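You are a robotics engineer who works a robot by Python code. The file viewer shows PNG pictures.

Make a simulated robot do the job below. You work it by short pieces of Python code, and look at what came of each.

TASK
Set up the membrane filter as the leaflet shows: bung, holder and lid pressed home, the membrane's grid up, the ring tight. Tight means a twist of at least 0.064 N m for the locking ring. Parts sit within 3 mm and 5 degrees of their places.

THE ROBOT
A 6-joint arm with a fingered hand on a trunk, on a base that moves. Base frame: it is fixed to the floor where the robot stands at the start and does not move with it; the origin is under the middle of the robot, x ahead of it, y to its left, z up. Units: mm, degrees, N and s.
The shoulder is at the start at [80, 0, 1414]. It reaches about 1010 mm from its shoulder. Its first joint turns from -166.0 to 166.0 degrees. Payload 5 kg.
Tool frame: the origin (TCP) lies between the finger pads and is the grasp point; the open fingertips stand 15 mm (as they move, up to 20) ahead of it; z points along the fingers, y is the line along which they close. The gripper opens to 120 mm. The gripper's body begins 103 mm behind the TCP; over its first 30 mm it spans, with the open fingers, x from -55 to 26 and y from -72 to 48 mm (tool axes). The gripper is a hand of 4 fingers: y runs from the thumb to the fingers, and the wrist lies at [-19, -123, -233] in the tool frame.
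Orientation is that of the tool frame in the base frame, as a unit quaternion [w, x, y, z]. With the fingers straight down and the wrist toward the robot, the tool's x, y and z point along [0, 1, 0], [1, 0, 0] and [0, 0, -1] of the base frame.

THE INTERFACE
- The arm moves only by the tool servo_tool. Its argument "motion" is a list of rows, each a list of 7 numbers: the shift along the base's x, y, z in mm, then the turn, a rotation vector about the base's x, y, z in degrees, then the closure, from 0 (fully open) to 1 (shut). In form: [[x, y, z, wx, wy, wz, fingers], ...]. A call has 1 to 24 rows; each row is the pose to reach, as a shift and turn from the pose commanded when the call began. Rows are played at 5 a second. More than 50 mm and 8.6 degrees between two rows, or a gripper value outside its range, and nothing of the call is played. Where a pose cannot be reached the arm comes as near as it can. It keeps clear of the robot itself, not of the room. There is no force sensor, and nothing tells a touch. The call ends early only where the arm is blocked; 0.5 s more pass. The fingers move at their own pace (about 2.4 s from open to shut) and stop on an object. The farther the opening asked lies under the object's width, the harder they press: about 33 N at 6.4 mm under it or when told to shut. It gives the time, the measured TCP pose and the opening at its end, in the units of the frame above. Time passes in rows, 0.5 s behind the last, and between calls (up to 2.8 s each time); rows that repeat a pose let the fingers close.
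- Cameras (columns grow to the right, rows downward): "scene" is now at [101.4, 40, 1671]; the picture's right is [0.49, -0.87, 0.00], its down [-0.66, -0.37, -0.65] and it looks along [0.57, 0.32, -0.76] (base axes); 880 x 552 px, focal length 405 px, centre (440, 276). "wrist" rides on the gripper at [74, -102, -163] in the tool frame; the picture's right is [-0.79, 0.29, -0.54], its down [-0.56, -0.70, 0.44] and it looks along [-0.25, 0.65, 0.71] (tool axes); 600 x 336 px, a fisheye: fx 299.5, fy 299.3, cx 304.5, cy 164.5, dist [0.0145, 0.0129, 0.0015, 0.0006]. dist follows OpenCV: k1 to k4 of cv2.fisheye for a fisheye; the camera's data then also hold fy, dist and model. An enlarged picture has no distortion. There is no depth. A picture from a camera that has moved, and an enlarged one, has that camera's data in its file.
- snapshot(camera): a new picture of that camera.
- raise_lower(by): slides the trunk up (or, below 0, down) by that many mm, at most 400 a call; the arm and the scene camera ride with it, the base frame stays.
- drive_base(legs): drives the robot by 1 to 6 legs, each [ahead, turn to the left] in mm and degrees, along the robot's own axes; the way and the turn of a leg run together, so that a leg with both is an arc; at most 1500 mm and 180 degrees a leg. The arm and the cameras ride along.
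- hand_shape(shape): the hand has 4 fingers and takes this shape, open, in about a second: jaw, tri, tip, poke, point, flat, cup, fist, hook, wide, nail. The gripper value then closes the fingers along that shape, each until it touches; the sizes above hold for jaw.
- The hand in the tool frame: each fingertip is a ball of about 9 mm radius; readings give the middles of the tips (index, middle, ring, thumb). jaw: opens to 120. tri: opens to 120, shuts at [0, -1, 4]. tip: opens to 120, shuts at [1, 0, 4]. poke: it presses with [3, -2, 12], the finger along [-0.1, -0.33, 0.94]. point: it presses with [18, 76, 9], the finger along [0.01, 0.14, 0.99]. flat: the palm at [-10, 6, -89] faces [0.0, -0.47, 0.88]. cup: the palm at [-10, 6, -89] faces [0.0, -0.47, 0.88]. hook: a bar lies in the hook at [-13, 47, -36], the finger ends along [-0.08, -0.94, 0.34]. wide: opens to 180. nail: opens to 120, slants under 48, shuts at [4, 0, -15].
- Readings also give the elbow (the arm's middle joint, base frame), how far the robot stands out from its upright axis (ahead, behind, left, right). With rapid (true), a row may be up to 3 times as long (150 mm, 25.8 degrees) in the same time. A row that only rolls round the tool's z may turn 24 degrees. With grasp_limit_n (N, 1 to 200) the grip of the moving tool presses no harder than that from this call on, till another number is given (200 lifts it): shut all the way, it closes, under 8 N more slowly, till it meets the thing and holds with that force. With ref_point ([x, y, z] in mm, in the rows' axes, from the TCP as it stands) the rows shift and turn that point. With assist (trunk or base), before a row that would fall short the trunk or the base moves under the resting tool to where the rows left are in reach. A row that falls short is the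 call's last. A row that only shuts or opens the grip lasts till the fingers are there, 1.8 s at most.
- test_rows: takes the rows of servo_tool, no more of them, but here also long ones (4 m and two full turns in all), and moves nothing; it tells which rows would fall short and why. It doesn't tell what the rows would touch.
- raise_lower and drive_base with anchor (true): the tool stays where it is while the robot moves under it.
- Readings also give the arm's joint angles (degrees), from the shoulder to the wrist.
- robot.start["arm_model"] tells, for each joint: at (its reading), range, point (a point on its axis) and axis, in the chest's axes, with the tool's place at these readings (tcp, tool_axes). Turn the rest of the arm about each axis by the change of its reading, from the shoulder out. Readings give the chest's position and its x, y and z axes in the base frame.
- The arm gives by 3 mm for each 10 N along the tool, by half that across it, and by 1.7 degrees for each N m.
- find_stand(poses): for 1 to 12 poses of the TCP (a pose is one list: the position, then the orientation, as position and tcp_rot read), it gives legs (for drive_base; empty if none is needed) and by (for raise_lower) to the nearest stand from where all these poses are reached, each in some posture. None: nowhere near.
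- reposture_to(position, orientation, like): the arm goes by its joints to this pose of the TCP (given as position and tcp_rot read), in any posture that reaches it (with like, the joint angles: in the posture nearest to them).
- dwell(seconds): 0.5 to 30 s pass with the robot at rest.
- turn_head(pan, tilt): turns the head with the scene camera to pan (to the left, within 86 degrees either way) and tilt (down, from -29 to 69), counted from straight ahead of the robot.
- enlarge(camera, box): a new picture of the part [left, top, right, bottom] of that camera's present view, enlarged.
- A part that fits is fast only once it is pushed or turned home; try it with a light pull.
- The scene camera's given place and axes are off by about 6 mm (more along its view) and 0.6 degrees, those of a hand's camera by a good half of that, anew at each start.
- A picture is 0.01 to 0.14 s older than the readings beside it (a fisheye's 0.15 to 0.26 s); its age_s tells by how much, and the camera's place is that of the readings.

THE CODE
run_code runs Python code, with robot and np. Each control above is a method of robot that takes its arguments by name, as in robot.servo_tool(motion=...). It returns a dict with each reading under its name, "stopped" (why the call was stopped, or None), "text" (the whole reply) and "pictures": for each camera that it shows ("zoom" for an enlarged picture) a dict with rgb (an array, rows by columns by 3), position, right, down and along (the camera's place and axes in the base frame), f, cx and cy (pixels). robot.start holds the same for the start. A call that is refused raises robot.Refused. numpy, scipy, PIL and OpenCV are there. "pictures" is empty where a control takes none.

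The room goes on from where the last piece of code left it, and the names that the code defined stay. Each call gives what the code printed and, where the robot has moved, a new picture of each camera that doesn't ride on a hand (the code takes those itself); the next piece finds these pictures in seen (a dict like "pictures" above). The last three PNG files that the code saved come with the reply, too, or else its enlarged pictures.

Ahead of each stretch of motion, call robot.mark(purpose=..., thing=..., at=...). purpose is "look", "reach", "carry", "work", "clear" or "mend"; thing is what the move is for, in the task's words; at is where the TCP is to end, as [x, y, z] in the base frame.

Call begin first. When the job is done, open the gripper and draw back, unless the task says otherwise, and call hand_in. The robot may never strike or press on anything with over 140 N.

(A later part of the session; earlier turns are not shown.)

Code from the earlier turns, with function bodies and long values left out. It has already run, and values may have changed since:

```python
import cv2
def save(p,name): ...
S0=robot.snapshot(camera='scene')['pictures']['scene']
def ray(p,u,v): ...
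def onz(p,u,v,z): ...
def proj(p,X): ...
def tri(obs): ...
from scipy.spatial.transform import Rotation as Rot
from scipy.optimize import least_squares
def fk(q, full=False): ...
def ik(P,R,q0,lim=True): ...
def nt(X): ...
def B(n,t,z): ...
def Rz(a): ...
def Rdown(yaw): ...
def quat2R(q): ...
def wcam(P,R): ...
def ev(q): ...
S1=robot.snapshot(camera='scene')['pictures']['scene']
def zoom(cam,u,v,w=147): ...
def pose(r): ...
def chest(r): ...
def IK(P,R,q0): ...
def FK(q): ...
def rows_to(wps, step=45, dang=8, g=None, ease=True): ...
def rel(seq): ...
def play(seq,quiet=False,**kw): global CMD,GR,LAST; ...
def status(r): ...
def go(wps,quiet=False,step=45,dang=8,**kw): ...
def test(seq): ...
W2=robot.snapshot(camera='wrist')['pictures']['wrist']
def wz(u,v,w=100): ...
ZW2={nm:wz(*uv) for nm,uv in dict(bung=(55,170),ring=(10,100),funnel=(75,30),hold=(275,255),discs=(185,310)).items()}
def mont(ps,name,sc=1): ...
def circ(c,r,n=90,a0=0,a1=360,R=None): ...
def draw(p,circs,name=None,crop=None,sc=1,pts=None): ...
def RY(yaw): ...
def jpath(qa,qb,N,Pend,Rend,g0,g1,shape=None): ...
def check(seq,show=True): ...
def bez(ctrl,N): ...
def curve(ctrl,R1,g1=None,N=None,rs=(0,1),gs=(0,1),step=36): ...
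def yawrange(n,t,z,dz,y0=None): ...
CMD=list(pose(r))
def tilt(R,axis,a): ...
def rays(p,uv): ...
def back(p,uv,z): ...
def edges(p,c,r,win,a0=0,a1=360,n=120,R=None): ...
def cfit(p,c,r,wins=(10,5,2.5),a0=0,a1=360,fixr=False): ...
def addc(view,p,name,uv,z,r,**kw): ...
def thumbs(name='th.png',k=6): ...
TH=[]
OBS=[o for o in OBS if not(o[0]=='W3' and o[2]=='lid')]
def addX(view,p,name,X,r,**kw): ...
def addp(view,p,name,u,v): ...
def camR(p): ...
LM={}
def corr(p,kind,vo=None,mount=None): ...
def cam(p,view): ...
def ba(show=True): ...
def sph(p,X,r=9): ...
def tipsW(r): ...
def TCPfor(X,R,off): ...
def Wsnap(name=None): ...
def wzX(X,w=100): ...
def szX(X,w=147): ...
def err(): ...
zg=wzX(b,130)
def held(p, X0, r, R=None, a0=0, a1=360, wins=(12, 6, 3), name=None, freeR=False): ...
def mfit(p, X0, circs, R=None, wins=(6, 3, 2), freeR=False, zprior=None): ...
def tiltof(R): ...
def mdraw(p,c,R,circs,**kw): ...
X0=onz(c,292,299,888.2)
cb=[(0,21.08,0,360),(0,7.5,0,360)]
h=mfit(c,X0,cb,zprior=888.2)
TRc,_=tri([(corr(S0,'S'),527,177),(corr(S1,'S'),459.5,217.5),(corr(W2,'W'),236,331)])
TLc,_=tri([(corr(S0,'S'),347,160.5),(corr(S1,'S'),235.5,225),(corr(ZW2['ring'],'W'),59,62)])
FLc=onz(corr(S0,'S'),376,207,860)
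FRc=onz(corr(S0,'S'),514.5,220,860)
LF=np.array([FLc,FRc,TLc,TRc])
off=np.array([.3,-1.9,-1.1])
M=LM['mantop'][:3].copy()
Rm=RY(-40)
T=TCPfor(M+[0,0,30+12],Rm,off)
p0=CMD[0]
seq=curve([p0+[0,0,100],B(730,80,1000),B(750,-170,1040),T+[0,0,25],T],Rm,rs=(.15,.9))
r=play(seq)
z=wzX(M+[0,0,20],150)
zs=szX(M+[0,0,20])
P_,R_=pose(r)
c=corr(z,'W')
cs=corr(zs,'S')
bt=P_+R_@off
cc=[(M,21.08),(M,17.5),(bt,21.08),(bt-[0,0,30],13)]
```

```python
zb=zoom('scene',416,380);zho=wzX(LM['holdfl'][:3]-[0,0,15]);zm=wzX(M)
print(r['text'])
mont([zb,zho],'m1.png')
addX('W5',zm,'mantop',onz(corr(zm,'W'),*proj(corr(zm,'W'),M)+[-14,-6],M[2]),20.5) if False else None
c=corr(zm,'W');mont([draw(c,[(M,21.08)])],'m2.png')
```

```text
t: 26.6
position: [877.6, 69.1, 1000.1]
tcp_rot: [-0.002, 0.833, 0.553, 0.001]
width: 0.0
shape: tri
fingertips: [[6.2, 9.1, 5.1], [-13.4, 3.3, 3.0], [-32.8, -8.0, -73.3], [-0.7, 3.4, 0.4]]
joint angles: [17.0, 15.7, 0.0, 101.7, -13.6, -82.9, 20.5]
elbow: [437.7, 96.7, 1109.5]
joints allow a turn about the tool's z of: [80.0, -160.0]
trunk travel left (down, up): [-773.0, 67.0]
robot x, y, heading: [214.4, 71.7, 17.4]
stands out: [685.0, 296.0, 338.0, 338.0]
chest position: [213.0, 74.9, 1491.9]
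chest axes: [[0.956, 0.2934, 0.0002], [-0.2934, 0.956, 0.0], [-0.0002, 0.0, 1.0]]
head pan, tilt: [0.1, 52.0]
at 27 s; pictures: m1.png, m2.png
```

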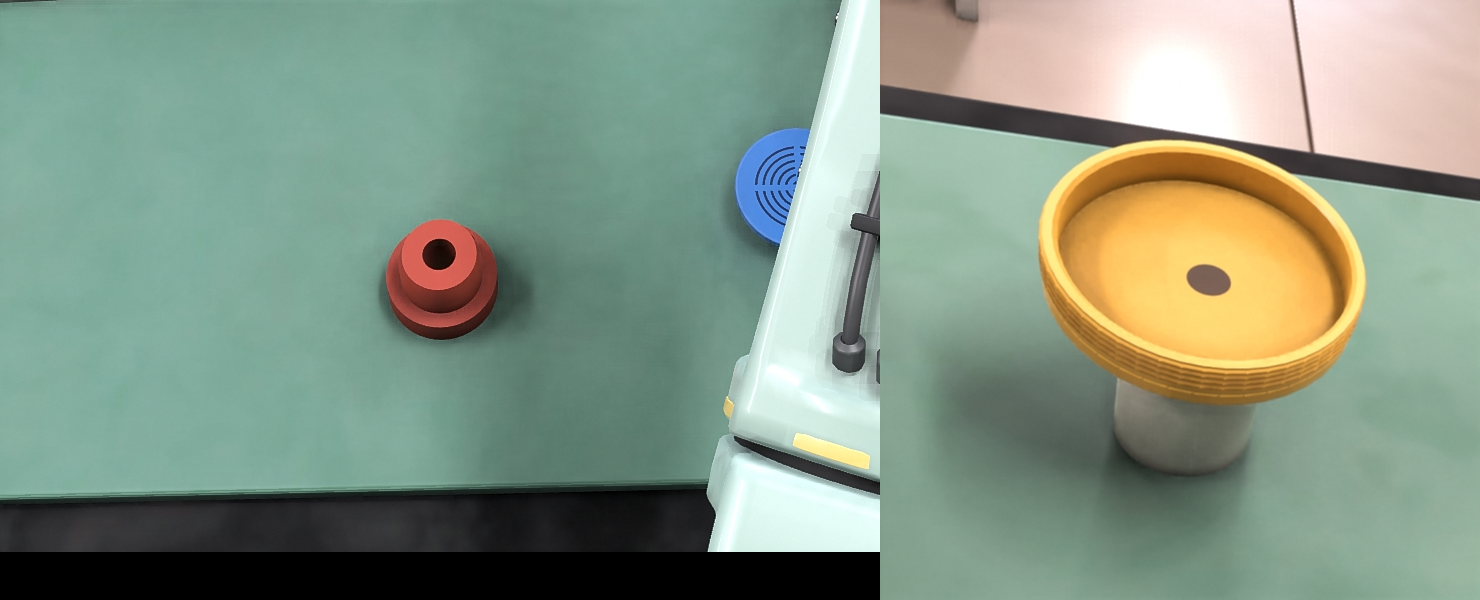

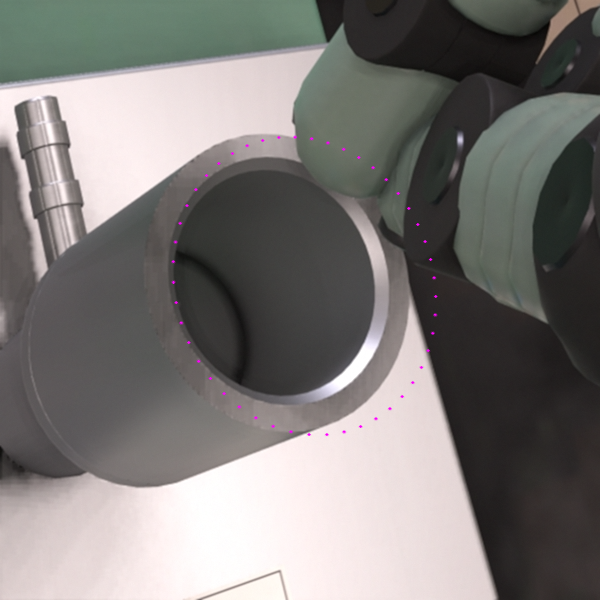

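```python
c=corr(zm,'W')
X=onz(c,279,283,M[2])
cc_,r_,E,n=cfit(c,X,21,wins=(10,5,2.5));print(cc_,r_,n)
OBS.append(('W5',zm,'mantop','c',E));TH.append(cv2.resize(draw(c,[(cc_,r_)]),(240,240)))
def addk(view,p,name,uv,z,r,**kw):
    c=corr(p,view[0]);X=onz(c,*uv,z) if len(uv)==2 else np.array(uv,float)
    X,r,E,n=cfit(c,X,r,**kw);OBS.append((view,p,name,'c',E));print(view,name,X.round(1),round(r,2),n)
    uvs=proj(c,circ(X,r*1.25));l=np.maximum(uvs.min(0),0).astype(int);h=uvs.max(0).astype(int)
    TH.append(cv2.resize(draw(c,[(X,r)])[l[1]:h[1],l[0]:h[0]],(240,240),interpolation=cv2.INTER_AREA));return X,r
addk('W5',zho,'holdfl',(329,280),919.1,3.9,wins=(6,3))
zbl=wzX(LM['memb'][:3]);ba()
c=corr(zho,'W');H=LM['holdfl'][:3]
cs=corr(zb,'S');bu=cfit(cs,onz(cs,439,254,887.5),13.5,wins=(6,3));bu2=cfit(cs,onz(cs,439,254,887.5),6,wins=(4,2));print(bu[0],bu[1],bu2[0],bu2[1],nt(bu[0]))
mont([draw(c,[(H,25.8),(H+[0,0,11],26),(H+[0,0,11],29),(np.r_[H[:2],857.5],13)]),draw(cs,[(bu[0],bu[1]),(bu[0]-[0,0,18],21),(bu[0]-[0,0,18],15.7),(bu[0]-[0,0,30],21)],crop=(360,200,520,350),sc=4)],'m1.png');thumbs()
```

```text
[876.77619492  74.44981082 958.63162972] 20.888175658440897 71
W5 holdfl [995.5 199.7 919.1] 3.92 120
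cost 28.6
W [-1.32 -1.    1.39  0.23  0.11 -0.34] [0.94 1.05 2.03 0.11 0.08 0.11]
S [ 5.98 -2.88 10.   -0.09  0.21  0.87] [1.71 2.06 1.86 0.09 0.12 0.11]
{'S0': [1.21, -1.0, 0.05, 0.02, 0.04, -0.01], 'S1': [0.19, -0.06, -0.04, -0.0, -0.01, 0.0], 'S3': [0.09, -0.07, -0.05, -0.01, -0.01, -0.01], 'W2': [-0.03, -0.03, -0.0, 0.01, -0.01, 0.02], 'W3': [-0.15, 0.19, -0.13, 0.03, 0.02, -0.03], 'W4': [0.17, -0.05, 0.01, -0.0, -0.01, 0.0], 'W5': [-0.03, -0.07, 0.12, -0.02, 0.02, 0.03]}
blue [745.7 144.5 873.   25. ] [755. -85. 873.] [0.8 1.2 1.8 0.1]
bung [695.6 449.7 888.2  21. ] [798. 221. 888.] [1.2 1.1 1.8 0. ]
funtop [762.1 703.1 953.5  22. ] [938. 443. 954.] [1.6 1.3 1.7 0.1]
gasin [698.3  47.9 860.5  19.4] [ 681. -163.  860.] [0.8 1.2 2.  0.1]
holdfl [997.7 198.5 918.4   3.9] [1011. -109.  918.] [0.9 1.7 1.7 0. ]
labBR [515.2 539.8 857.6] [653. 361. 858.] [1.4 0.9 1.9]
labTL [504.7 673.2 858.1] [683. 491. 858.] [1.6 1.1 2. ]
labTR [543.8 548.9 858.2] [683. 361. 858.] [1.4 0.9 1.9]
lid [574.  485.3 868.1  21.9] [693. 291. 868.] [1.3 0.9 1.8 0. ]
mantop [879.5  72.5 957.4  21. ] [ 861. -194.  957.] [0.6 1.5 1.8 0.1]
memb [784.   46.2 870.8  25.2] [ 762. -190.  871.] [0.8 1.3 1.9 0.1]
ringin [571.3 641.7 887.7  22.7] [737. 442. 888.] [1.6 1.  1.8 0.1]
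stand [696.3 611.8 861. ] [847. 376. 861.] [1.6 1.3 2.1]
[674.31725171 267.02015162 887.5       ] 14.009635086827458 [674.34459922 267.04327692 887.5       ] 6.186537578600575 [723.  53. 888.]
at 27 s; pictures: m1.png, th.png
```

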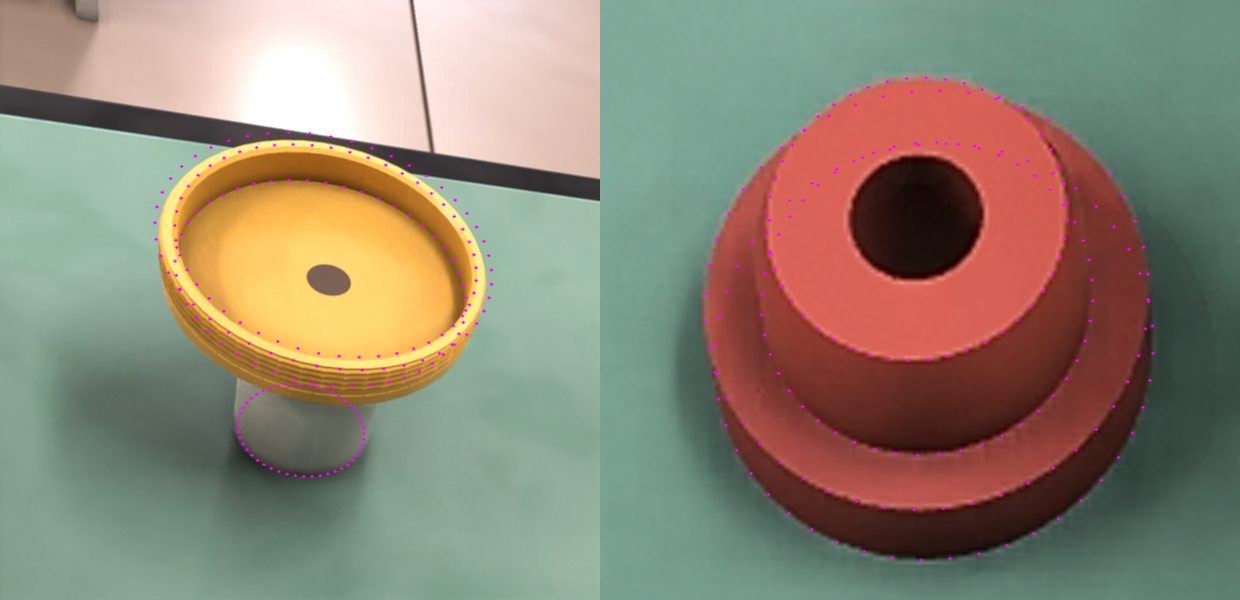

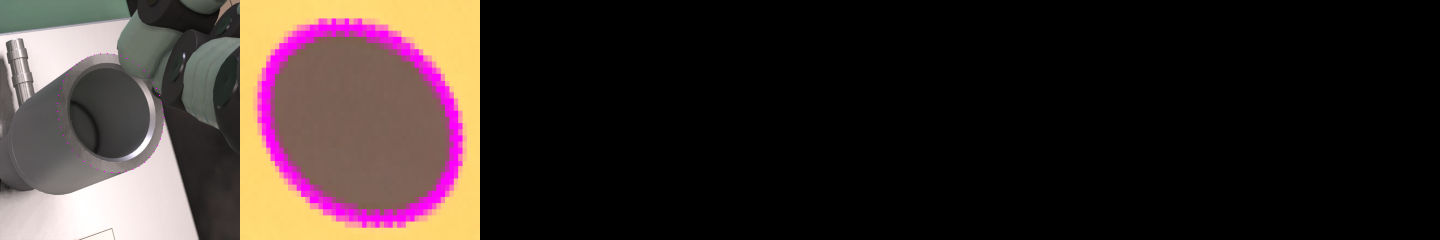

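```python
robot.mark(purpose='mend',thing='bung',at=[674,267,879])
r=robot.hand_shape(shape='tip');LAST=r;GR=0.;status(r)
BU=bu[0].copy()
def RL(yaw,beta): return tilt(RY(yaw),'y',beta)
R1=RL(5,38);G1=TCPfor([BU[0],BU[1],879.5],R1,[1,-.5,4])
CH,CR=chest(r)
seq=curve([CMD[0]+B(-60,30,10),G1-R1[:,2]*110,G1-R1[:,2]*45],R1,g1=.5,rs=(0,.9))
check(seq)
q=LAST['joint angles']
for be_ in (38,20,0,-20,-40,-58):
    q,e=IK(G1+[0,0,0],RL(5,be_),q);print(be_,q.round(),round(e,1),nt(FK(q)[2][3]),nt(FK(q)[2][5]))
Wsnap('w.png');
```

```text
t 27.5 pos [877.8  69.3 999.9] err [-0.7  0.3  0.4] rot err [ 0.16 -0.03 -0.24] w 113.0 tips [[1.2, 65.9, 3.9], [-11.9, -6.0, -52.9], [-32.8, -9.4, -67.2], [0.6, -61.2, 4.7]] q [17.0, 15.7, 0.0, 101.7, -13.6, -82.9, 20.5] chest [213.3, 74.9, 1491.9]
[ 843. -187. 1001.] [ 19.  13. 105.  -8. -84.  17.] e 0.0 board 80 elb [ 431.  -36. 1105.] step 19 4.3
[ 826. -170. 1000.] [ 21.  11. 109.  -2. -84.  13.] e 0.0 board 107 elb [ 412.  -34. 1099.] step 24 5.6
[ 807. -147.  997.] [ 23.   8. 112.   6. -85.   9.] e 0.0 board 131 elb [ 391.  -29. 1094.] step 29 6.8
[ 789. -121.  990.] [ 25.   5. 114.  15. -85.   5.] e 0.0 board 117 elb [ 370.  -23. 1089.] step 33 7.6
[772. -91. 982.] [ 26.   2. 114.  23. -85.   0.] e 0.0 board 107 elb [ 352.  -17. 1086.] step 35 8.1
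[757. -62. 971.] [ 28.  -0. 113.  32. -84.  -5.] e 0.0 board 105 elb [ 338.  -10. 1085.] step 35 8.1
[744. -34. 958.] [ 28.  -2. 110.  39. -84. -10.] e 0.0 board 112 elb [ 328.   -5. 1084.] step 33 7.6
[735. -10. 945.] [ 29.  -3. 106.  45. -84. -16.] e 0.0 board 123 elb [ 324.   -3. 1084.] step 29 6.8
[729.  10. 931.] [ 28.  -3. 103.  48. -83. -19.] e 0.0 board 135 elb [ 318.    0. 1083.] step 24 3.4
[727.  22. 917.] [ 26.  -5. 102.  48. -80. -19.] e 0.0 board 144 elb [ 311.    4. 1083.] step 19 0.0
38 [ 22.  -6.   0.  98.  48. -73. -21.] 0.0 [ 300.    9. 1083.] [ 616. -119. 1054.]
20 [ 12. -10.   0. 108.  28. -68. -14.] 0.0 [ 276.   13. 1084.] [ 610.  -58. 1094.]
0 [ -3. -11.   0. 113.   2. -65.  -3.] 0.0 [ 263.    5. 1085.] [ 603.   20. 1115.]
-20 [-18. -11.   0. 111. -26. -67.   9.] 0.0 [ 271.   -4. 1085.] [ 596.  100. 1108.]
-40 [-31.  -7.   0. 102. -49. -74.  17.] 0.0 [ 295.    1. 1083.] [ 590.  174. 1073.]
-58 [-38.  -3.   0.  89. -65. -81.  21.] 0.0 [ 320.   18. 1084.] [ 585.  226. 1022.]
at 28 s; pictures: scene, w.png
```

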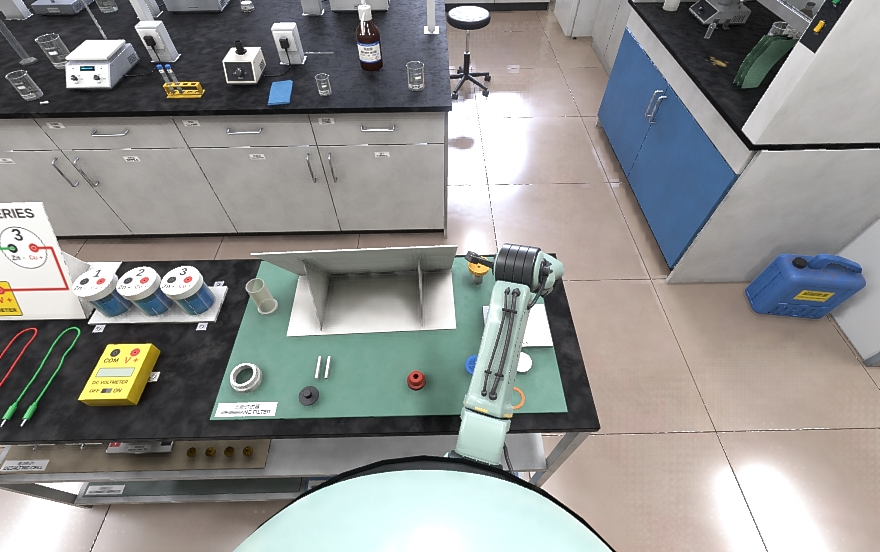

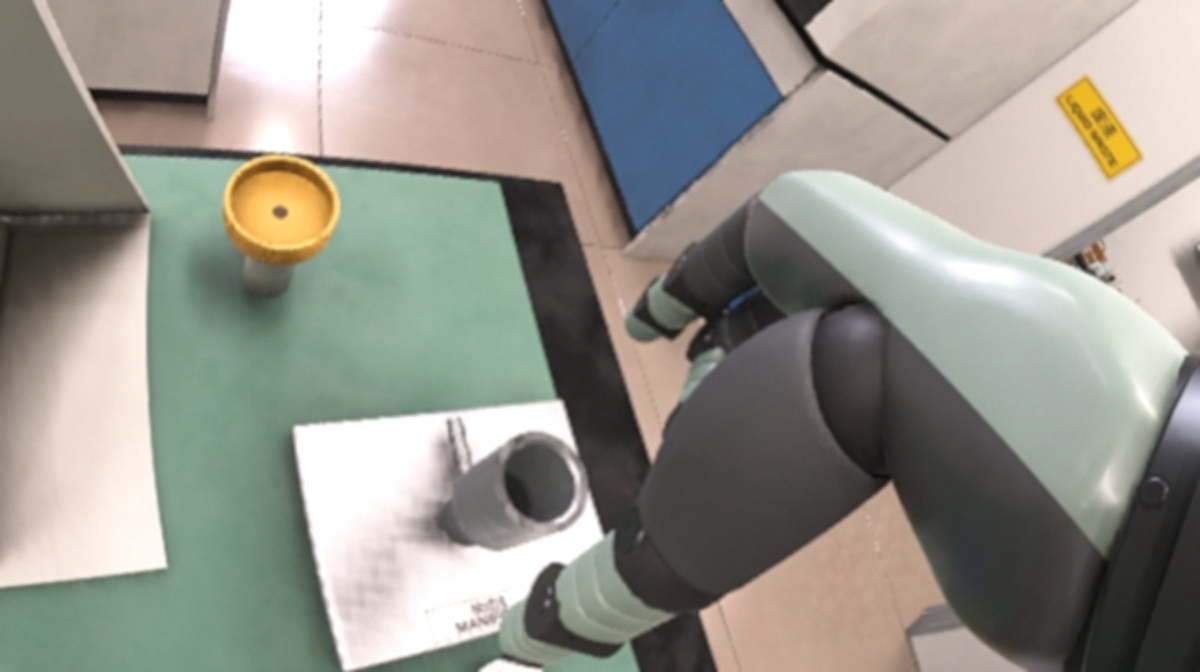

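```python
M=LM['mantop'][:3];zm2=wzX(M)
addk('W5',zm2,'manin',M-[0,0,1.6],None,16,wins=(6,3,2));thumbs()
seq=curve([CMD[0]+B(-60,30,10),G1-R1[:,2]*110,G1-R1[:,2]*35],R1,g1=.5,rs=(0,.9),N=11)
test(seq);r=play(seq)
z=wzX(BU,150);zs=szX(BU+[0,0,30]);c=corr(z,'W')
mont([draw(c,[(BU,14),(BU-[0,0,18],21)]+[sph(c,X) for X in tipsW(r)[[0,3]]]),zs],'m1.png')
```

```text
W5 manin [880.3  72.7 955.8] 15.96 120
every row is in reach
fingertips at the last pose, as now bent (base frame): [[745.0, 272.0, 908.0], [697.0, 202.0, 948.0], [701.0, 179.0, 943.0], [620.0, 220.0, 909.0]]
t 30.5 pos [684.1 245.  911.9] err [-0.1  0.7  2.3] rot err [0.1  0.11 0.14] w 83.2 tips [[0.3, 58.9, 6.7], [-11.2, -5.5, -55.8], [-32.7, -9.2, -66.6], [-0.3, -37.9, 3.7]] q [25.1, -5.0, 0.0, 101.5, 48.1, -78.8, -19.4] chest [213.3, 74.7, 1491.9]
at 31 s; pictures: scene, th.png, m1.png
```

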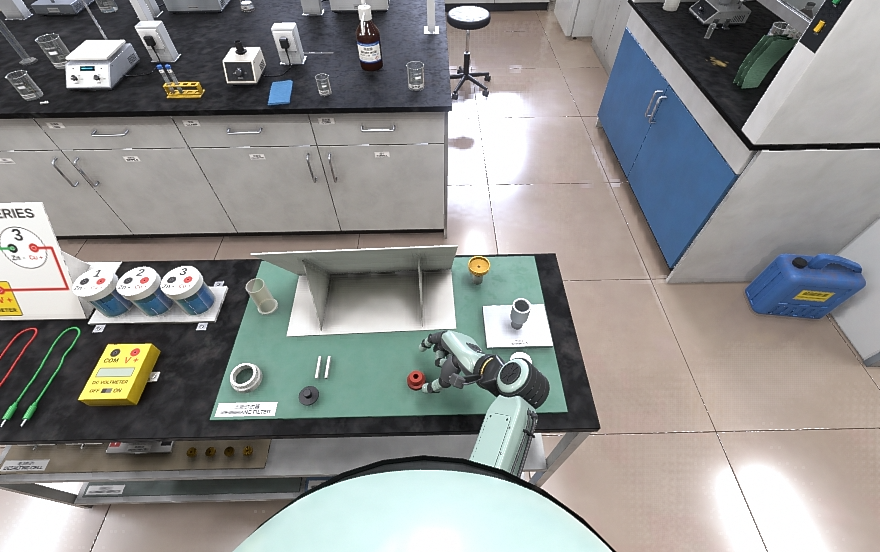

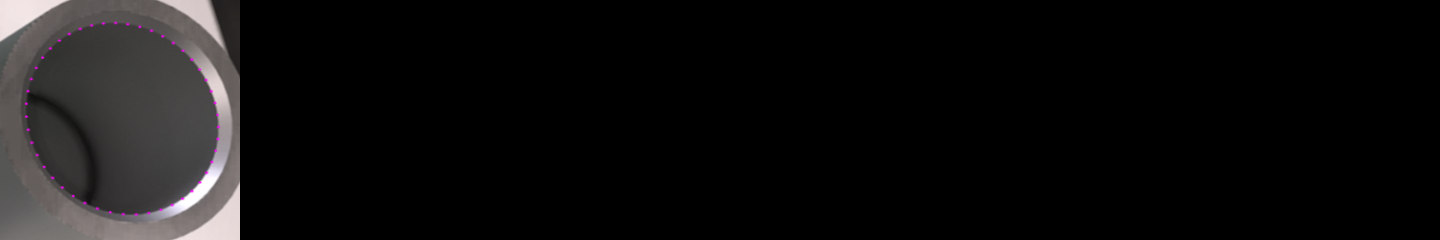

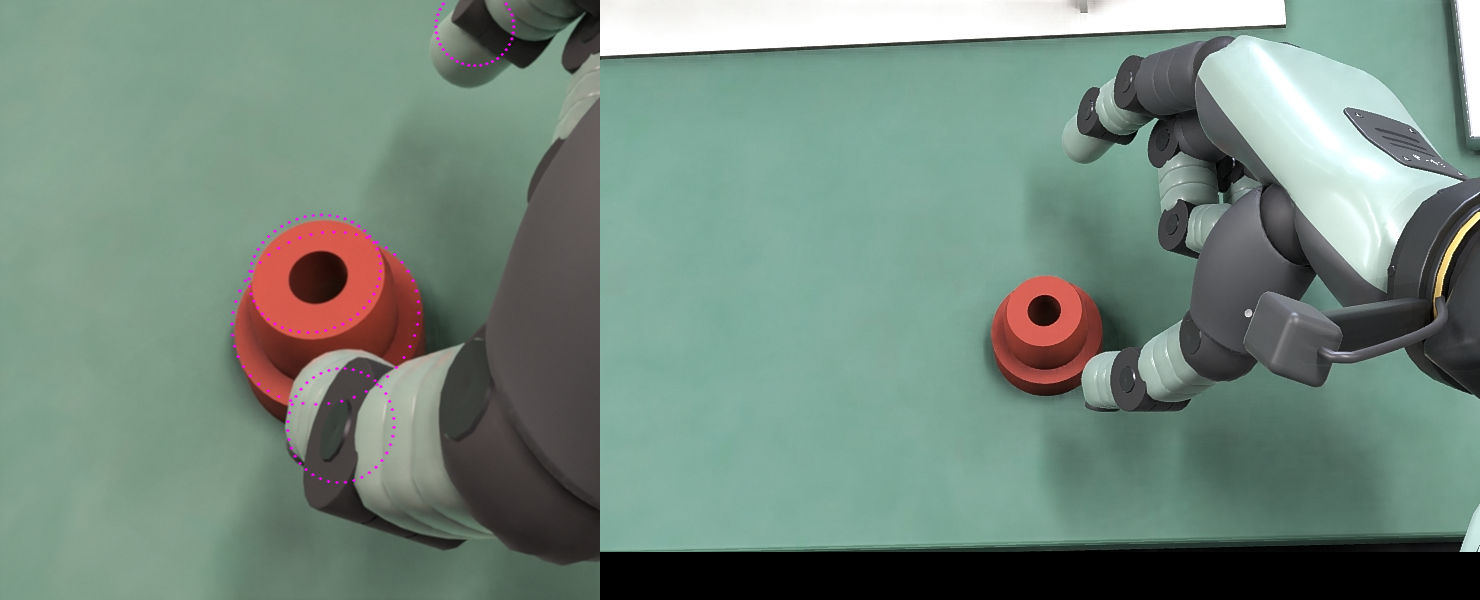

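```python
rr=robot.snapshot(camera='wrist');print(rr['text'],[k for k in rr])
addk('W6',z,'plug',(318,279),887.5,14,wins=(5,2.5));addk('S3',zb,'plug',BU,None,14,wins=(5,2.5));addk('S6',zs,'plug',BU,None,14,wins=(5,2.5))
W6=Wsnap('w.png')
for nm,rad in (('ringin',22.7),('lid',21.9),('funtop',22)):
    uv=proj(corr(W6,'W'),LM[nm][:3]);print(nm,uv)
    if 30<uv[0]<570 and 30<uv[1]<306: addk('W6',wz(*uv),nm,LM[nm][:3],None,rad)
for nm,rad in (('mantop',21),('holdfl',3.9),('ringin',22.7),('lid',21.9)): addk('S6',szX(LM[nm][:3]),nm,LM[nm][:3],None,rad,wins=(4,2))
thumbs();LM['manin']=np.r_[M[:2],955.8,16];ba()
```

```text
taken ['stopped', 'text', 'taken', 'pictures']
W6 plug [673.7 265.5 887.5] 14.07 117
S3 plug [674.3 267.  887.5] 14.0 112
S6 plug [674.4 267.2 887.5] 14.01 112
ringin [ 53.77557641 135.78231709]
W6 ringin [570.7 641.7 887.7] 22.66 120
lid [ 87.12900051 194.37181523]
W6 lid [573.  485.5 868.1] 22.1 105
funtop [126.59060354  34.38837054]
W6 funtop [761.4 703.5 953.5] 19.71 77
S6 mantop [879.2  72.7 957.4] 21.03 120
S6 holdfl [997.3 198.8 918.4] 3.9 120
S6 ringin [570.9 642.  887.7] 22.67 120
S6 lid [573.6 485.6 868.1] 21.91 120
  res W6 funtop 9.7
cost 83.7
W [-0.95 -1.17  1.52  0.22  0.13 -0.33] [0.73 0.72 0.86 0.08 0.06 0.08]
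S [ 6.61 -3.24  9.67 -0.11  0.21  0.93] [1.56 1.56 1.24 0.08 0.09 0.07]
{'S0': [0.71, -0.8, 0.1, 0.02, 0.03, -0.01], 'S1': [0.14, 0.03, -0.03, -0.0, -0.0, 0.01], 'S3': [0.07, -0.07, 0.01, -0.01, -0.01, -0.0], 'S6': [0.11, -0.13, -0.07, 0.0, -0.01, -0.01], 'W2': [-0.19, -0.08, 0.1, 0.01, 0.0, 0.03], 'W3': [-0.22, 0.27, -0.1, 0.04, 0.04, -0.05], 'W4': [0.07, -0.01, -0.07, 0.0, 0.0, 0.0], 'W5': [-0.13, -0.13, 0.05, -0.03, 0.04, 0.02], 'W6': [0.52, -0.01, 0.02, 0.01, -0.05, -0.02]}
blue [745.8 144.1 872.8  25. ] [755. -86. 873.] [0.7 0.7 0.8 0.1]
bung [695.9 449.5 888.2  21. ] [798. 221. 888.] [0.7 0.6 0.7 0. ]
funtop [762.4 702.9 953.8  22. ] [938. 443. 954.] [0.9 0.7 0.8 0.1]
gasin [698.3  47.5 860.2  19.4] [ 681. -163.  860.] [0.8 0.7 1.1 0.1]
holdfl [998.1 198.  918.    3.9] [1012. -109.  918.] [0.8 0.8 0.8 0. ]
labBR [515.4 539.9 857.5] [653. 361. 858.] [0.8 0.6 0.8]
labTL [505.1 673.5 858. ] [683. 492. 858.] [0.9 0.9 1.2]
labTR [544.  548.9 858.2] [683. 361. 858.] [0.8 0.6 0.8]
lid [574.3 485.3 868.1  22. ] [693. 291. 868.] [0.8 0.6 0.7 0. ]
manin [871.8  85.6 982.4  13.9] [ 857. -179.  982.] [ 98848.5 157921.7 309320.3  24052.3]
mantop [879.5  71.9 957.3  21. ] [ 861. -194.  957.] [0.6 0.8 0.9 0. ]
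memb [784.1  45.7 870.6  25.2] [ 762. -191.  871.] [0.7 0.7 0.9 0.1]
plug [676.2 267.2 883.8  14.2] [725.  53. 884.] [0.7 0.7 1.  0.1]
ringin [571.8 642.1 887.3  22.7] [738. 442. 887.] [0.9 0.6 0.7 0. ]
stand [696.7 611.8 861. ] [848. 375. 861.] [1.  0.9 1.3]
at 31 s; pictures: w.png, th.png
```

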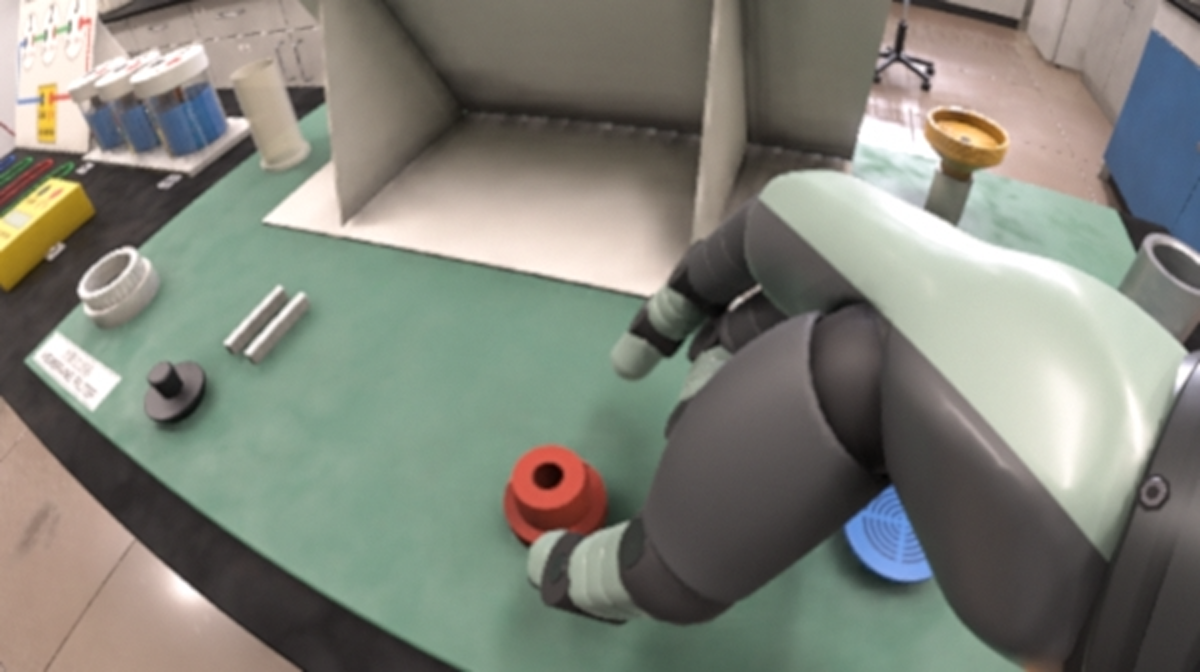

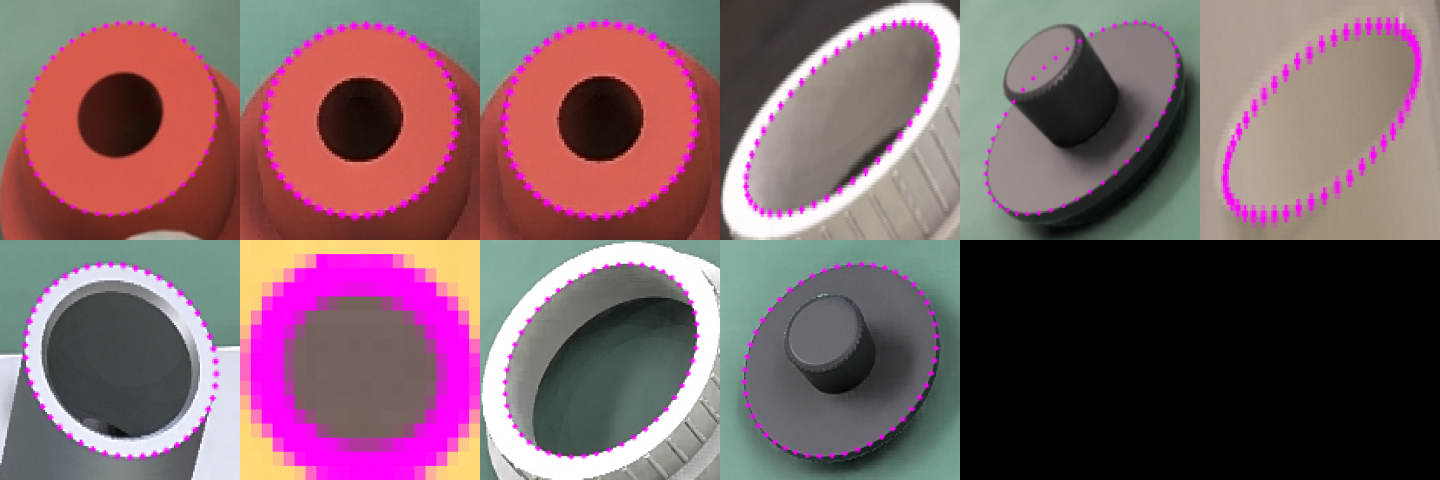

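```python
OBS=[o for o in OBS if not((o[0]=='W6' and o[2] in('funtop','plug')) or o[2]=='manin')];LM.pop('manin')
z2=wzX(BU,100);print(z['position'],z2['position'],z['along'],z2['along'])
addk('W6',z2,'plug',BU,None,14,wins=(10,5,2.5));addk('W6',wzX(M),'mantop',M,None,21,wins=(5,2.5));thumbs()
t_=robot.test_rows(motion=[[0,0,0,0,0,0,GR]]);print(t_)
print(tipsW(LAST).round(1))
ba()
zs=szX(BU+[0,0,30]);cs=corr(zs,'S');c=corr(z2,'W')
mont([draw(c,[(BU,14),(BU-[0,0,18],21),(BU-[0,0,30],21)]),draw(cs,[sph(cs,X) for X in tipsW(LAST)])],'m1.png')
```

```text
[ 605.3  164.2 1085.8] [ 605.4  164.3 1085.9] [ 0.5109  0.4732 -0.7176] [ 0.5109  0.4731 -0.7177]
W6 plug [674.2 266.2 887.5] 14.1 118
W6 mantop [879.7  71.9 957.4] 20.53 29
{'stopped': None, 'text': 'every row is in reach\nfingertips at the last pose, as now bent (base frame): [[722.0, 263.0, 907.0], [697.0, 202.0, 947.0], [702.0, 180.0, 942.0], [647.0, 231.0, 909.0]]', 'every row is in reach': '', 'fingertips at the last pose, as now bent (base frame)': [[722.0, 263.0, 907.0], [697.0, 202.0, 947.0], [702.0, 180.0, 942.0], [647.0, 231.0, 909.0]], 'pictures': {}}
[[736.8 271.6 906.8]
 [695.6 202.9 948.9]
 [701.3 179.7 944.1]
 [648.3 232.4 908.8]]
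  res W6 mantop 5.4
cost 52.3
W [-0.9  -0.96  1.56  0.24  0.1  -0.36] [0.55 0.69 0.77 0.08 0.07 0.08]
S [ 6.06 -3.47  9.91 -0.12  0.23  0.86] [1.54 1.57 1.21 0.08 0.09 0.07]
{'S0': [1.06, -1.03, 0.11, 0.02, 0.04, -0.0], 'S1': [0.17, -0.04, 0.0, -0.0, -0.0, 0.01], 'S3': [0.06, -0.05, -0.03, -0.0, -0.01, -0.01], 'S6': [0.08, -0.03, -0.07, -0.0, -0.01, -0.01], 'W2': [-0.11, -0.05, 0.03, -0.01, 0.01, 0.01], 'W3': [-0.27, 0.22, -0.1, 0.02, 0.04, -0.05], 'W4': [0.03, -0.1, -0.04, -0.01, 0.0, -0.01], 'W5': [-0.01, -0.09, 0.16, -0.02, 0.01, 0.03], 'W6': [0.32, 0.06, -0.05, 0.02, -0.08, -0.01]}
blue [745.8 144.1 873.2  25. ] [755. -86. 873.] [0.6 0.5 0.8 0.1]
bung [695.7 449.3 888.3  21. ] [798. 221. 888.] [0.7 0.5 0.7 0. ]
funtop [762.2 702.8 953.5  22. ] [938. 443. 953.] [0.9 0.6 0.7 0.1]
gasin [698.3  47.6 860.8  19.4] [ 681. -163.  861.] [0.7 0.6 1.1 0.1]
holdfl [997.8 198.2 918.5   3.9] [1011. -109.  918.] [0.7 0.7 0.8 0. ]
labBR [515.3 539.4 857.7] [653. 361. 858.] [0.8 0.5 0.9]
labTL [504.8 672.9 858.1] [683. 491. 858.] [0.9 0.8 1.2]
labTR [543.8 548.5 858.3] [683. 361. 858.] [0.8 0.5 0.9]
lid [574.1 484.9 868.3  21.9] [693. 291. 868.] [0.7 0.4 0.7 0. ]
mantop [879.5  72.2 957.8  20.9] [ 861. -194.  958.] [0.6 0.6 0.9 0. ]
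memb [784.2  45.8 871.1  25.2] [ 762. -191.  871.] [0.7 0.6 0.9 0.1]
plug [675.  266.6 886.7  14.1] [724.  53. 887.] [0.7 0.5 0.9 0.1]
ringin [571.4 641.6 887.5  22.7] [737. 441. 887.] [0.9 0.5 0.9 0. ]
stand [696.4 611.5 861. ] [847. 375. 861.] [1.  0.8 1.3]
at 31 s; pictures: scene, th.png, m1.png
```

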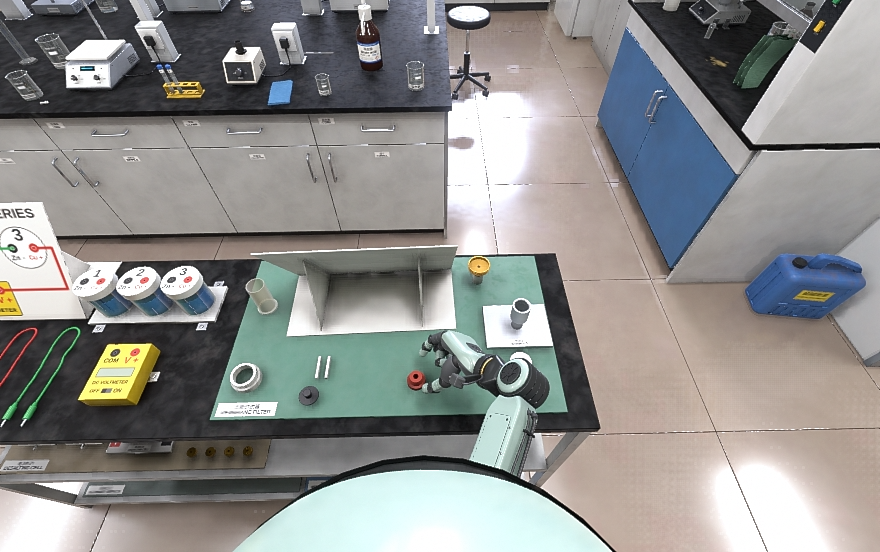

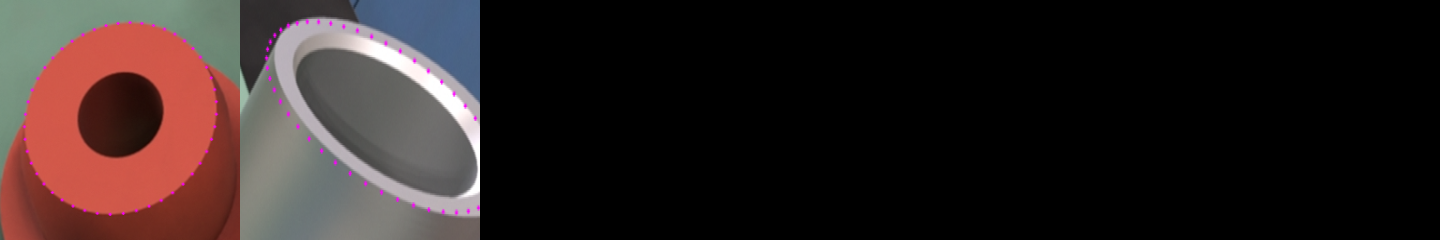

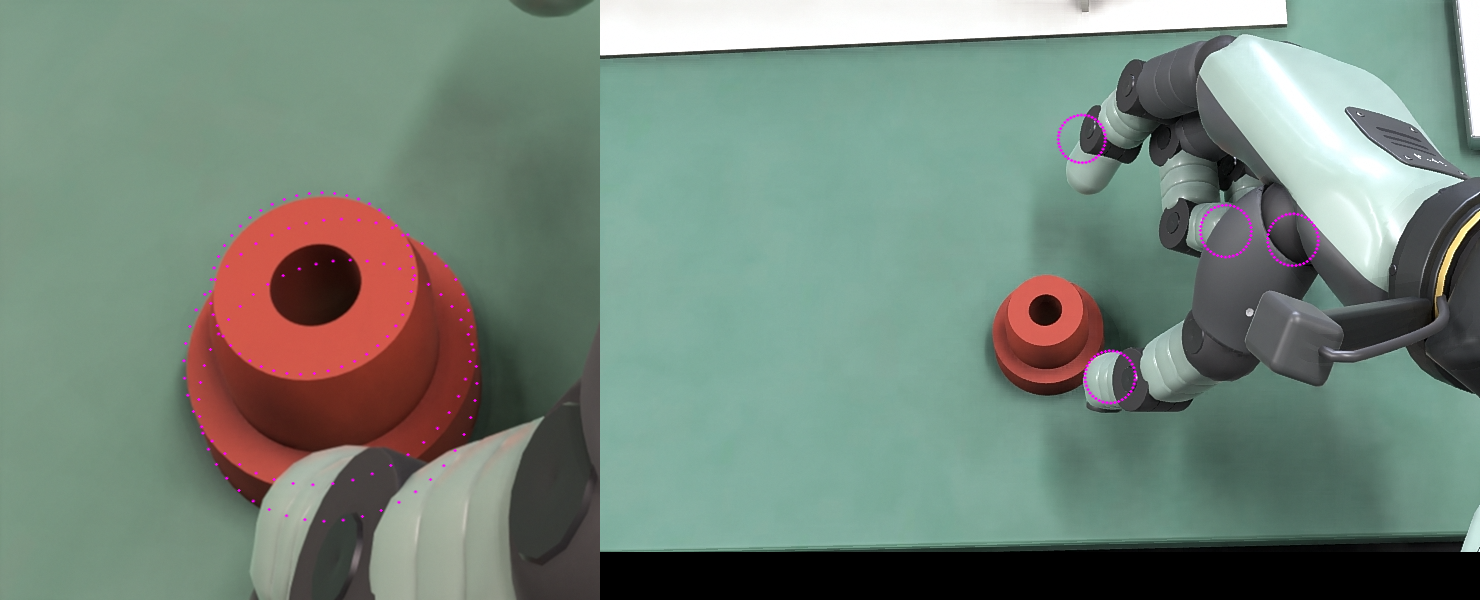

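```python
OBS=[o for o in OBS if not(o[0]=='W6' and o[2]=='mantop')]
def tipsNow():
    t_=robot.test_rows(motion=[[0,0,0,0,0,0,GR]]);X=np.array(t_['fingertips at the last pose, as now bent (base frame)']);return (X-CMD[0])@CMD[1]
print(tipsNow().round(1))
BU=np.array([674.6,266.6,887.8])
G1=TCPfor([BU[0],BU[1],880.2],R1,[0.3,1,4])
P=G1-err()
seq=curve([P],R1,N=4)+[(P,R1,1.0)]
r=play(seq,grasp_limit_n=8)
```

```text
[[  0.7  42.1   3.9]
 [-11.6  -4.3 -56.5]
 [-32.2  -8.1 -66.3]
 [  1.1 -39.5   1.7]]
t 34.4 pos [674.6 263.2 882.8] err [-0.2  0.2  1.9] rot err [0.15 0.25 0.01] w 27.3 tips [[1.5, 18.3, 4.3], [-11.2, -3.1, -61.5], [-33.3, -8.2, -70.7], [-0.1, -24.8, 3.0]] q [22.1, -6.3, 0.0, 97.9, 48.3, -73.3, -21.1] chest [213.2, 74.9, 1491.9]
at 34 s; pictures: scene
```

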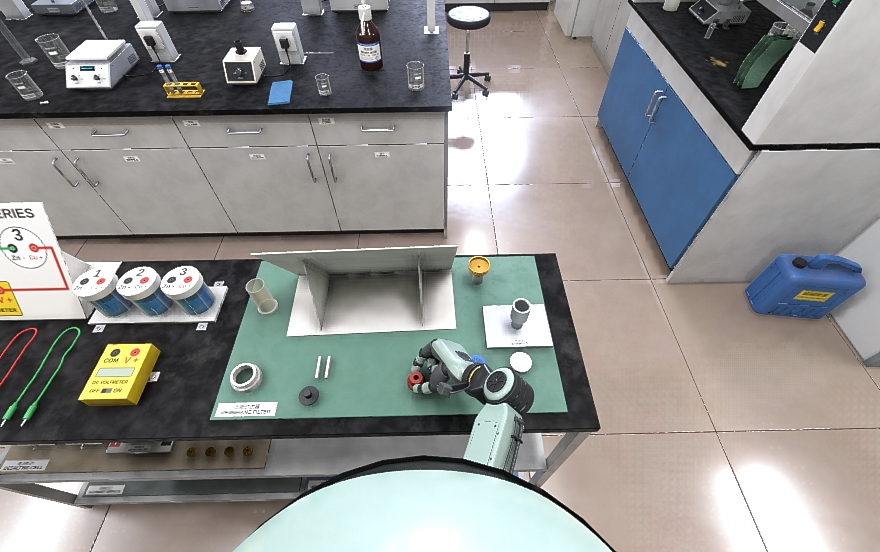

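```python
print(tipsNow().round(1))
z=wzX(BU,110);zs=szX(BU);c=corr(z,'W')
mont([draw(c,[(BU,14),(BU-[0,0,18],21)]),zs],'m1.png')
```

```text
[[  2.6  19.1   3.2]
 [-10.5  -4.1 -62.9]
 [-32.5  -8.2 -72.5]
 [  0.8 -25.1   1.7]]
at 34 s; pictures: scene, m1.png
```

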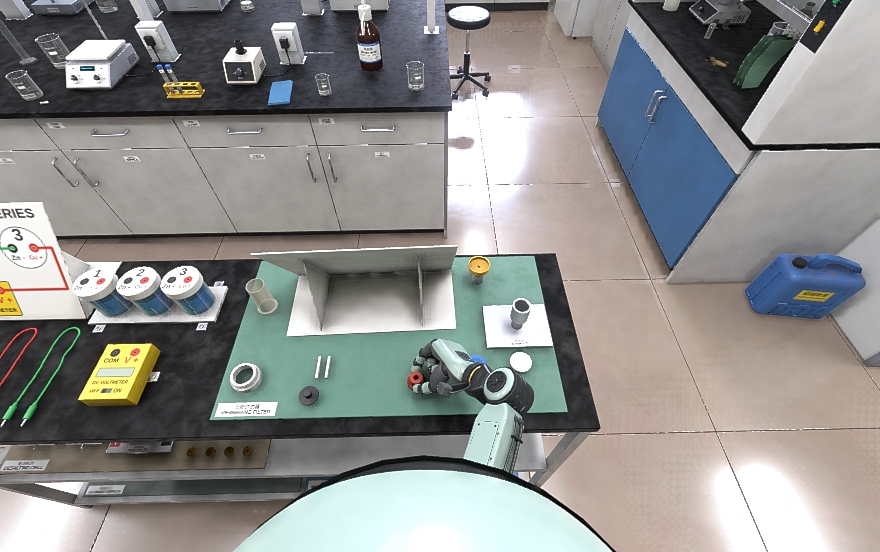

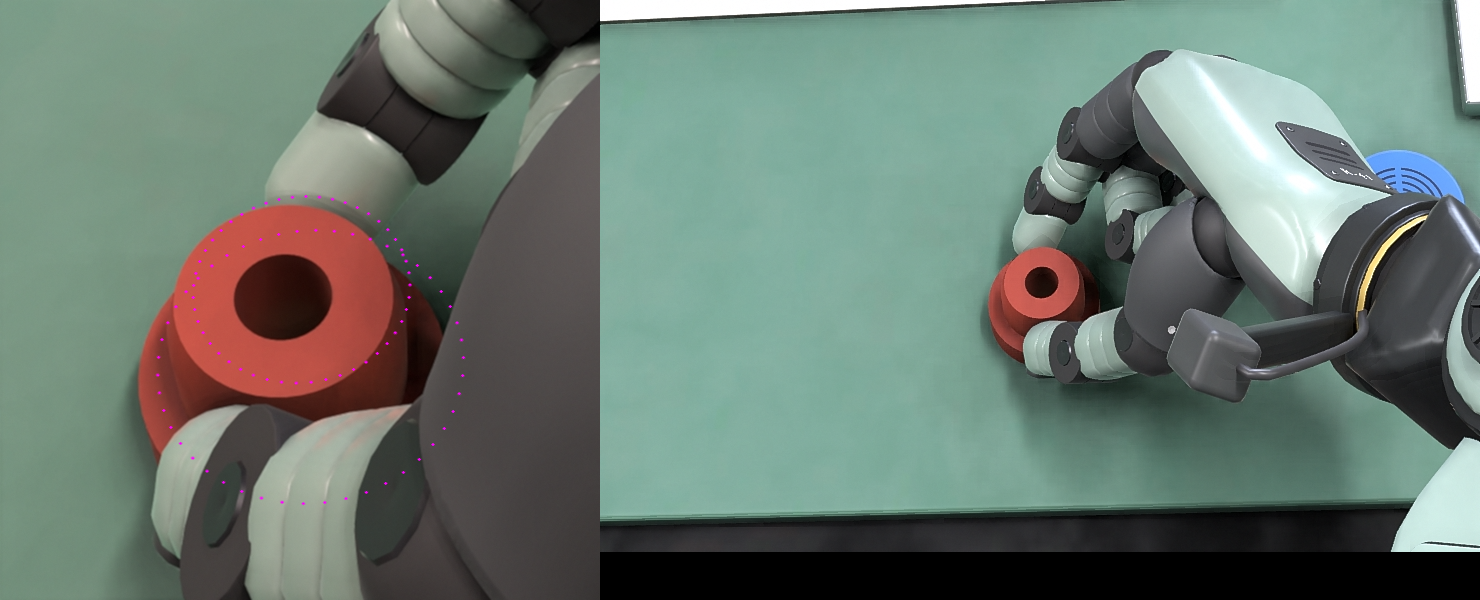

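```python
pin=np.array([.7,-3.2,3.6]);e0=err();C0=pose(LAST)[0]+R1@pin
seq=[]
bs_=[38,37,33,27,19.5,11.5,3.5,-4.5,-12.5,-20.5,-28.5,-36.5,-44,-50.5,-55.5,-58,-58]
zs_=[5,10,13,14,14,14,14,14,14,14,14,13,11,8,4,1,-.7]
for b_,dz in zip(bs_,zs_):
    R=RL(5,b_);seq.append((TCPfor(C0+[0,0,dz],R,pin)-e0,R,1.0))
test(seq);r=play(seq)
```

```text
every row is in reach
fingertips at the last pose, as now bent (base frame): [[691.0, 272.0, 877.0], [651.0, 309.0, 923.0], [649.0, 304.0, 947.0], [650.0, 256.0, 880.0]]
t 38.2 pos [672.  267.1 883.4] err [-0.8 -0.9  3.1] rot err [ 0.21 -0.14 -0.03] w 22.9 tips [[1.0, 19.7, 5.1], [-11.2, -2.9, -70.4], [-32.5, -5.4, -77.9], [0.9, -25.0, 4.0]] q [-39.2, -2.7, 0.0, 88.8, -65.3, -81.3, 21.0] chest [213.2, 74.9, 1491.9]
at 38 s; pictures: scene
```

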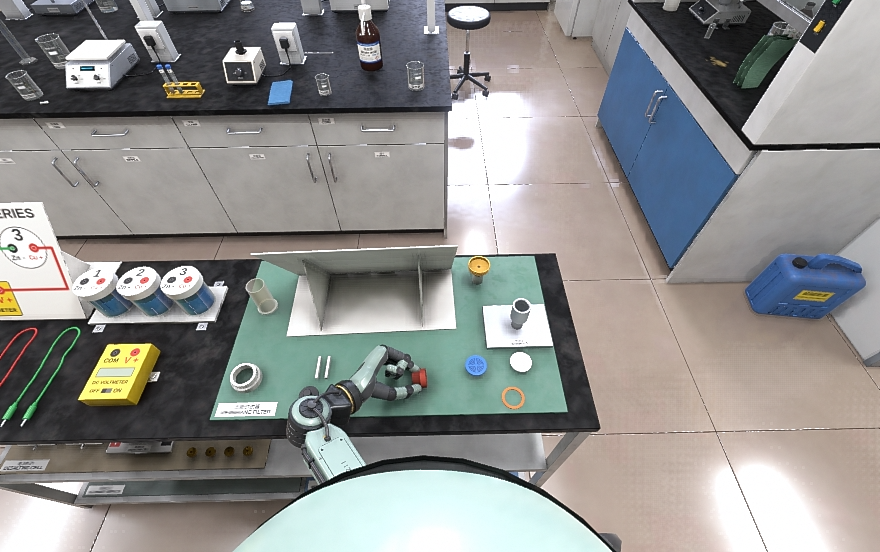

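```python
C1=pose(LAST)[0]+pose(LAST)[1]@pin;print(C1)
z=wzX(C1,130);zs=szX(C1);c=corr(z,'W')
mont([z,zs],'m1.png')
```

```text
[670.06791687 263.41091911 880.88052844]
at 38 s; pictures: m1.png
```

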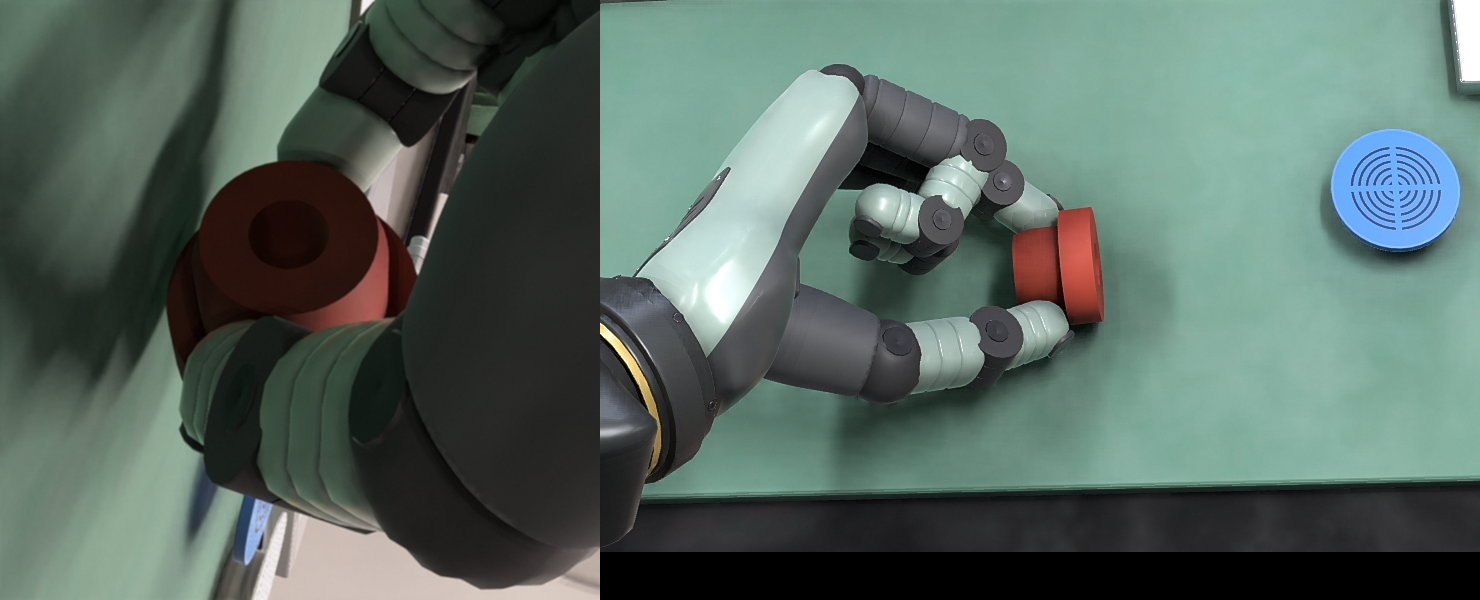

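```python
R=CMD[1];P=CMD[0]+[0,0,-4.2]
seq=[(P,R,1.0),(P,R,1.0),(P,R,.45)]
r=play(seq)
seq=curve([P-R[:,2]*15+[0,0,15],P+[0,0,55]],RL(5,0),N=9,rs=(.05,1))
r=play(seq)
```

```text
t 40.2 pos [671.9 268.2 877.7] err [-0.9  0.2  1.6] rot err [ 0.21 -0.14 -0.03] w 65.1 tips [[0.1, 41.9, 5.1], [-10.6, -3.9, -56.1], [-33.0, -9.1, -66.0], [-0.4, -44.6, 3.4]] q [-39.1, -2.7, 0.0, 88.1, -65.3, -80.9, 21.6] chest [213.2, 75.0, 1491.9]
t 43.1 pos [673.4 268.8 933.1] err [0.6 0.8 2. ] rot err [ 0.1  -0.06  0.03] w 65.2 tips [[0.1, 41.9, 5.1], [-10.6, -3.9, -56.1], [-33.0, -9.1, -66.0], [-0.1, -42.9, 2.5]] q [-3.6, -10.6, 0.0, 120.7, 1.1, -72.8, -1.7] chest [213.2, 75.0, 1491.9]
at 43 s; pictures: scene
```

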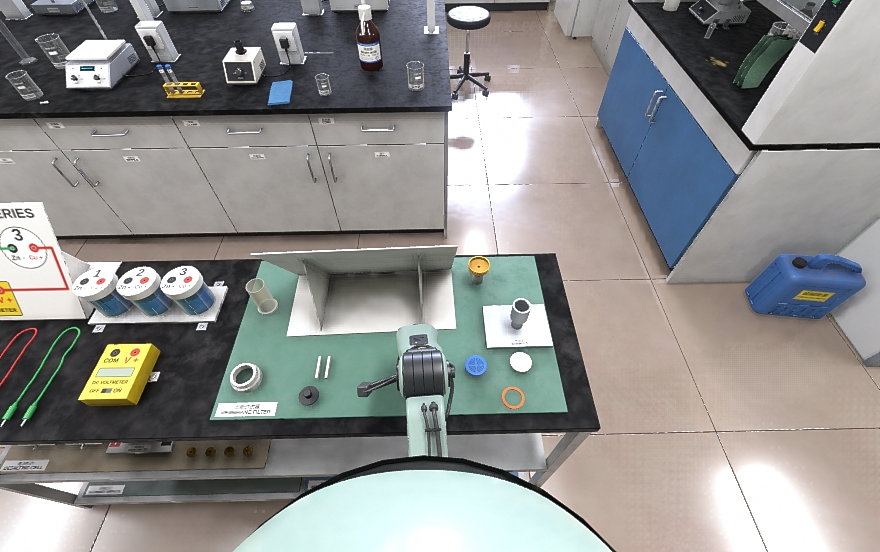

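```python
z=wzX(C1,130);zs=szX(C1);c=corr(z,'W');print(tipsNow().round(1))
mont([z,zs],'m1.png')
```

```text
[[  0.2  41.4   3.1]
 [-11.2  -4.4 -57.9]
 [-33.1  -9.1 -67.9]
 [ -0.6 -43.3   2.1]]
at 43 s; pictures: scene, m1.png
```

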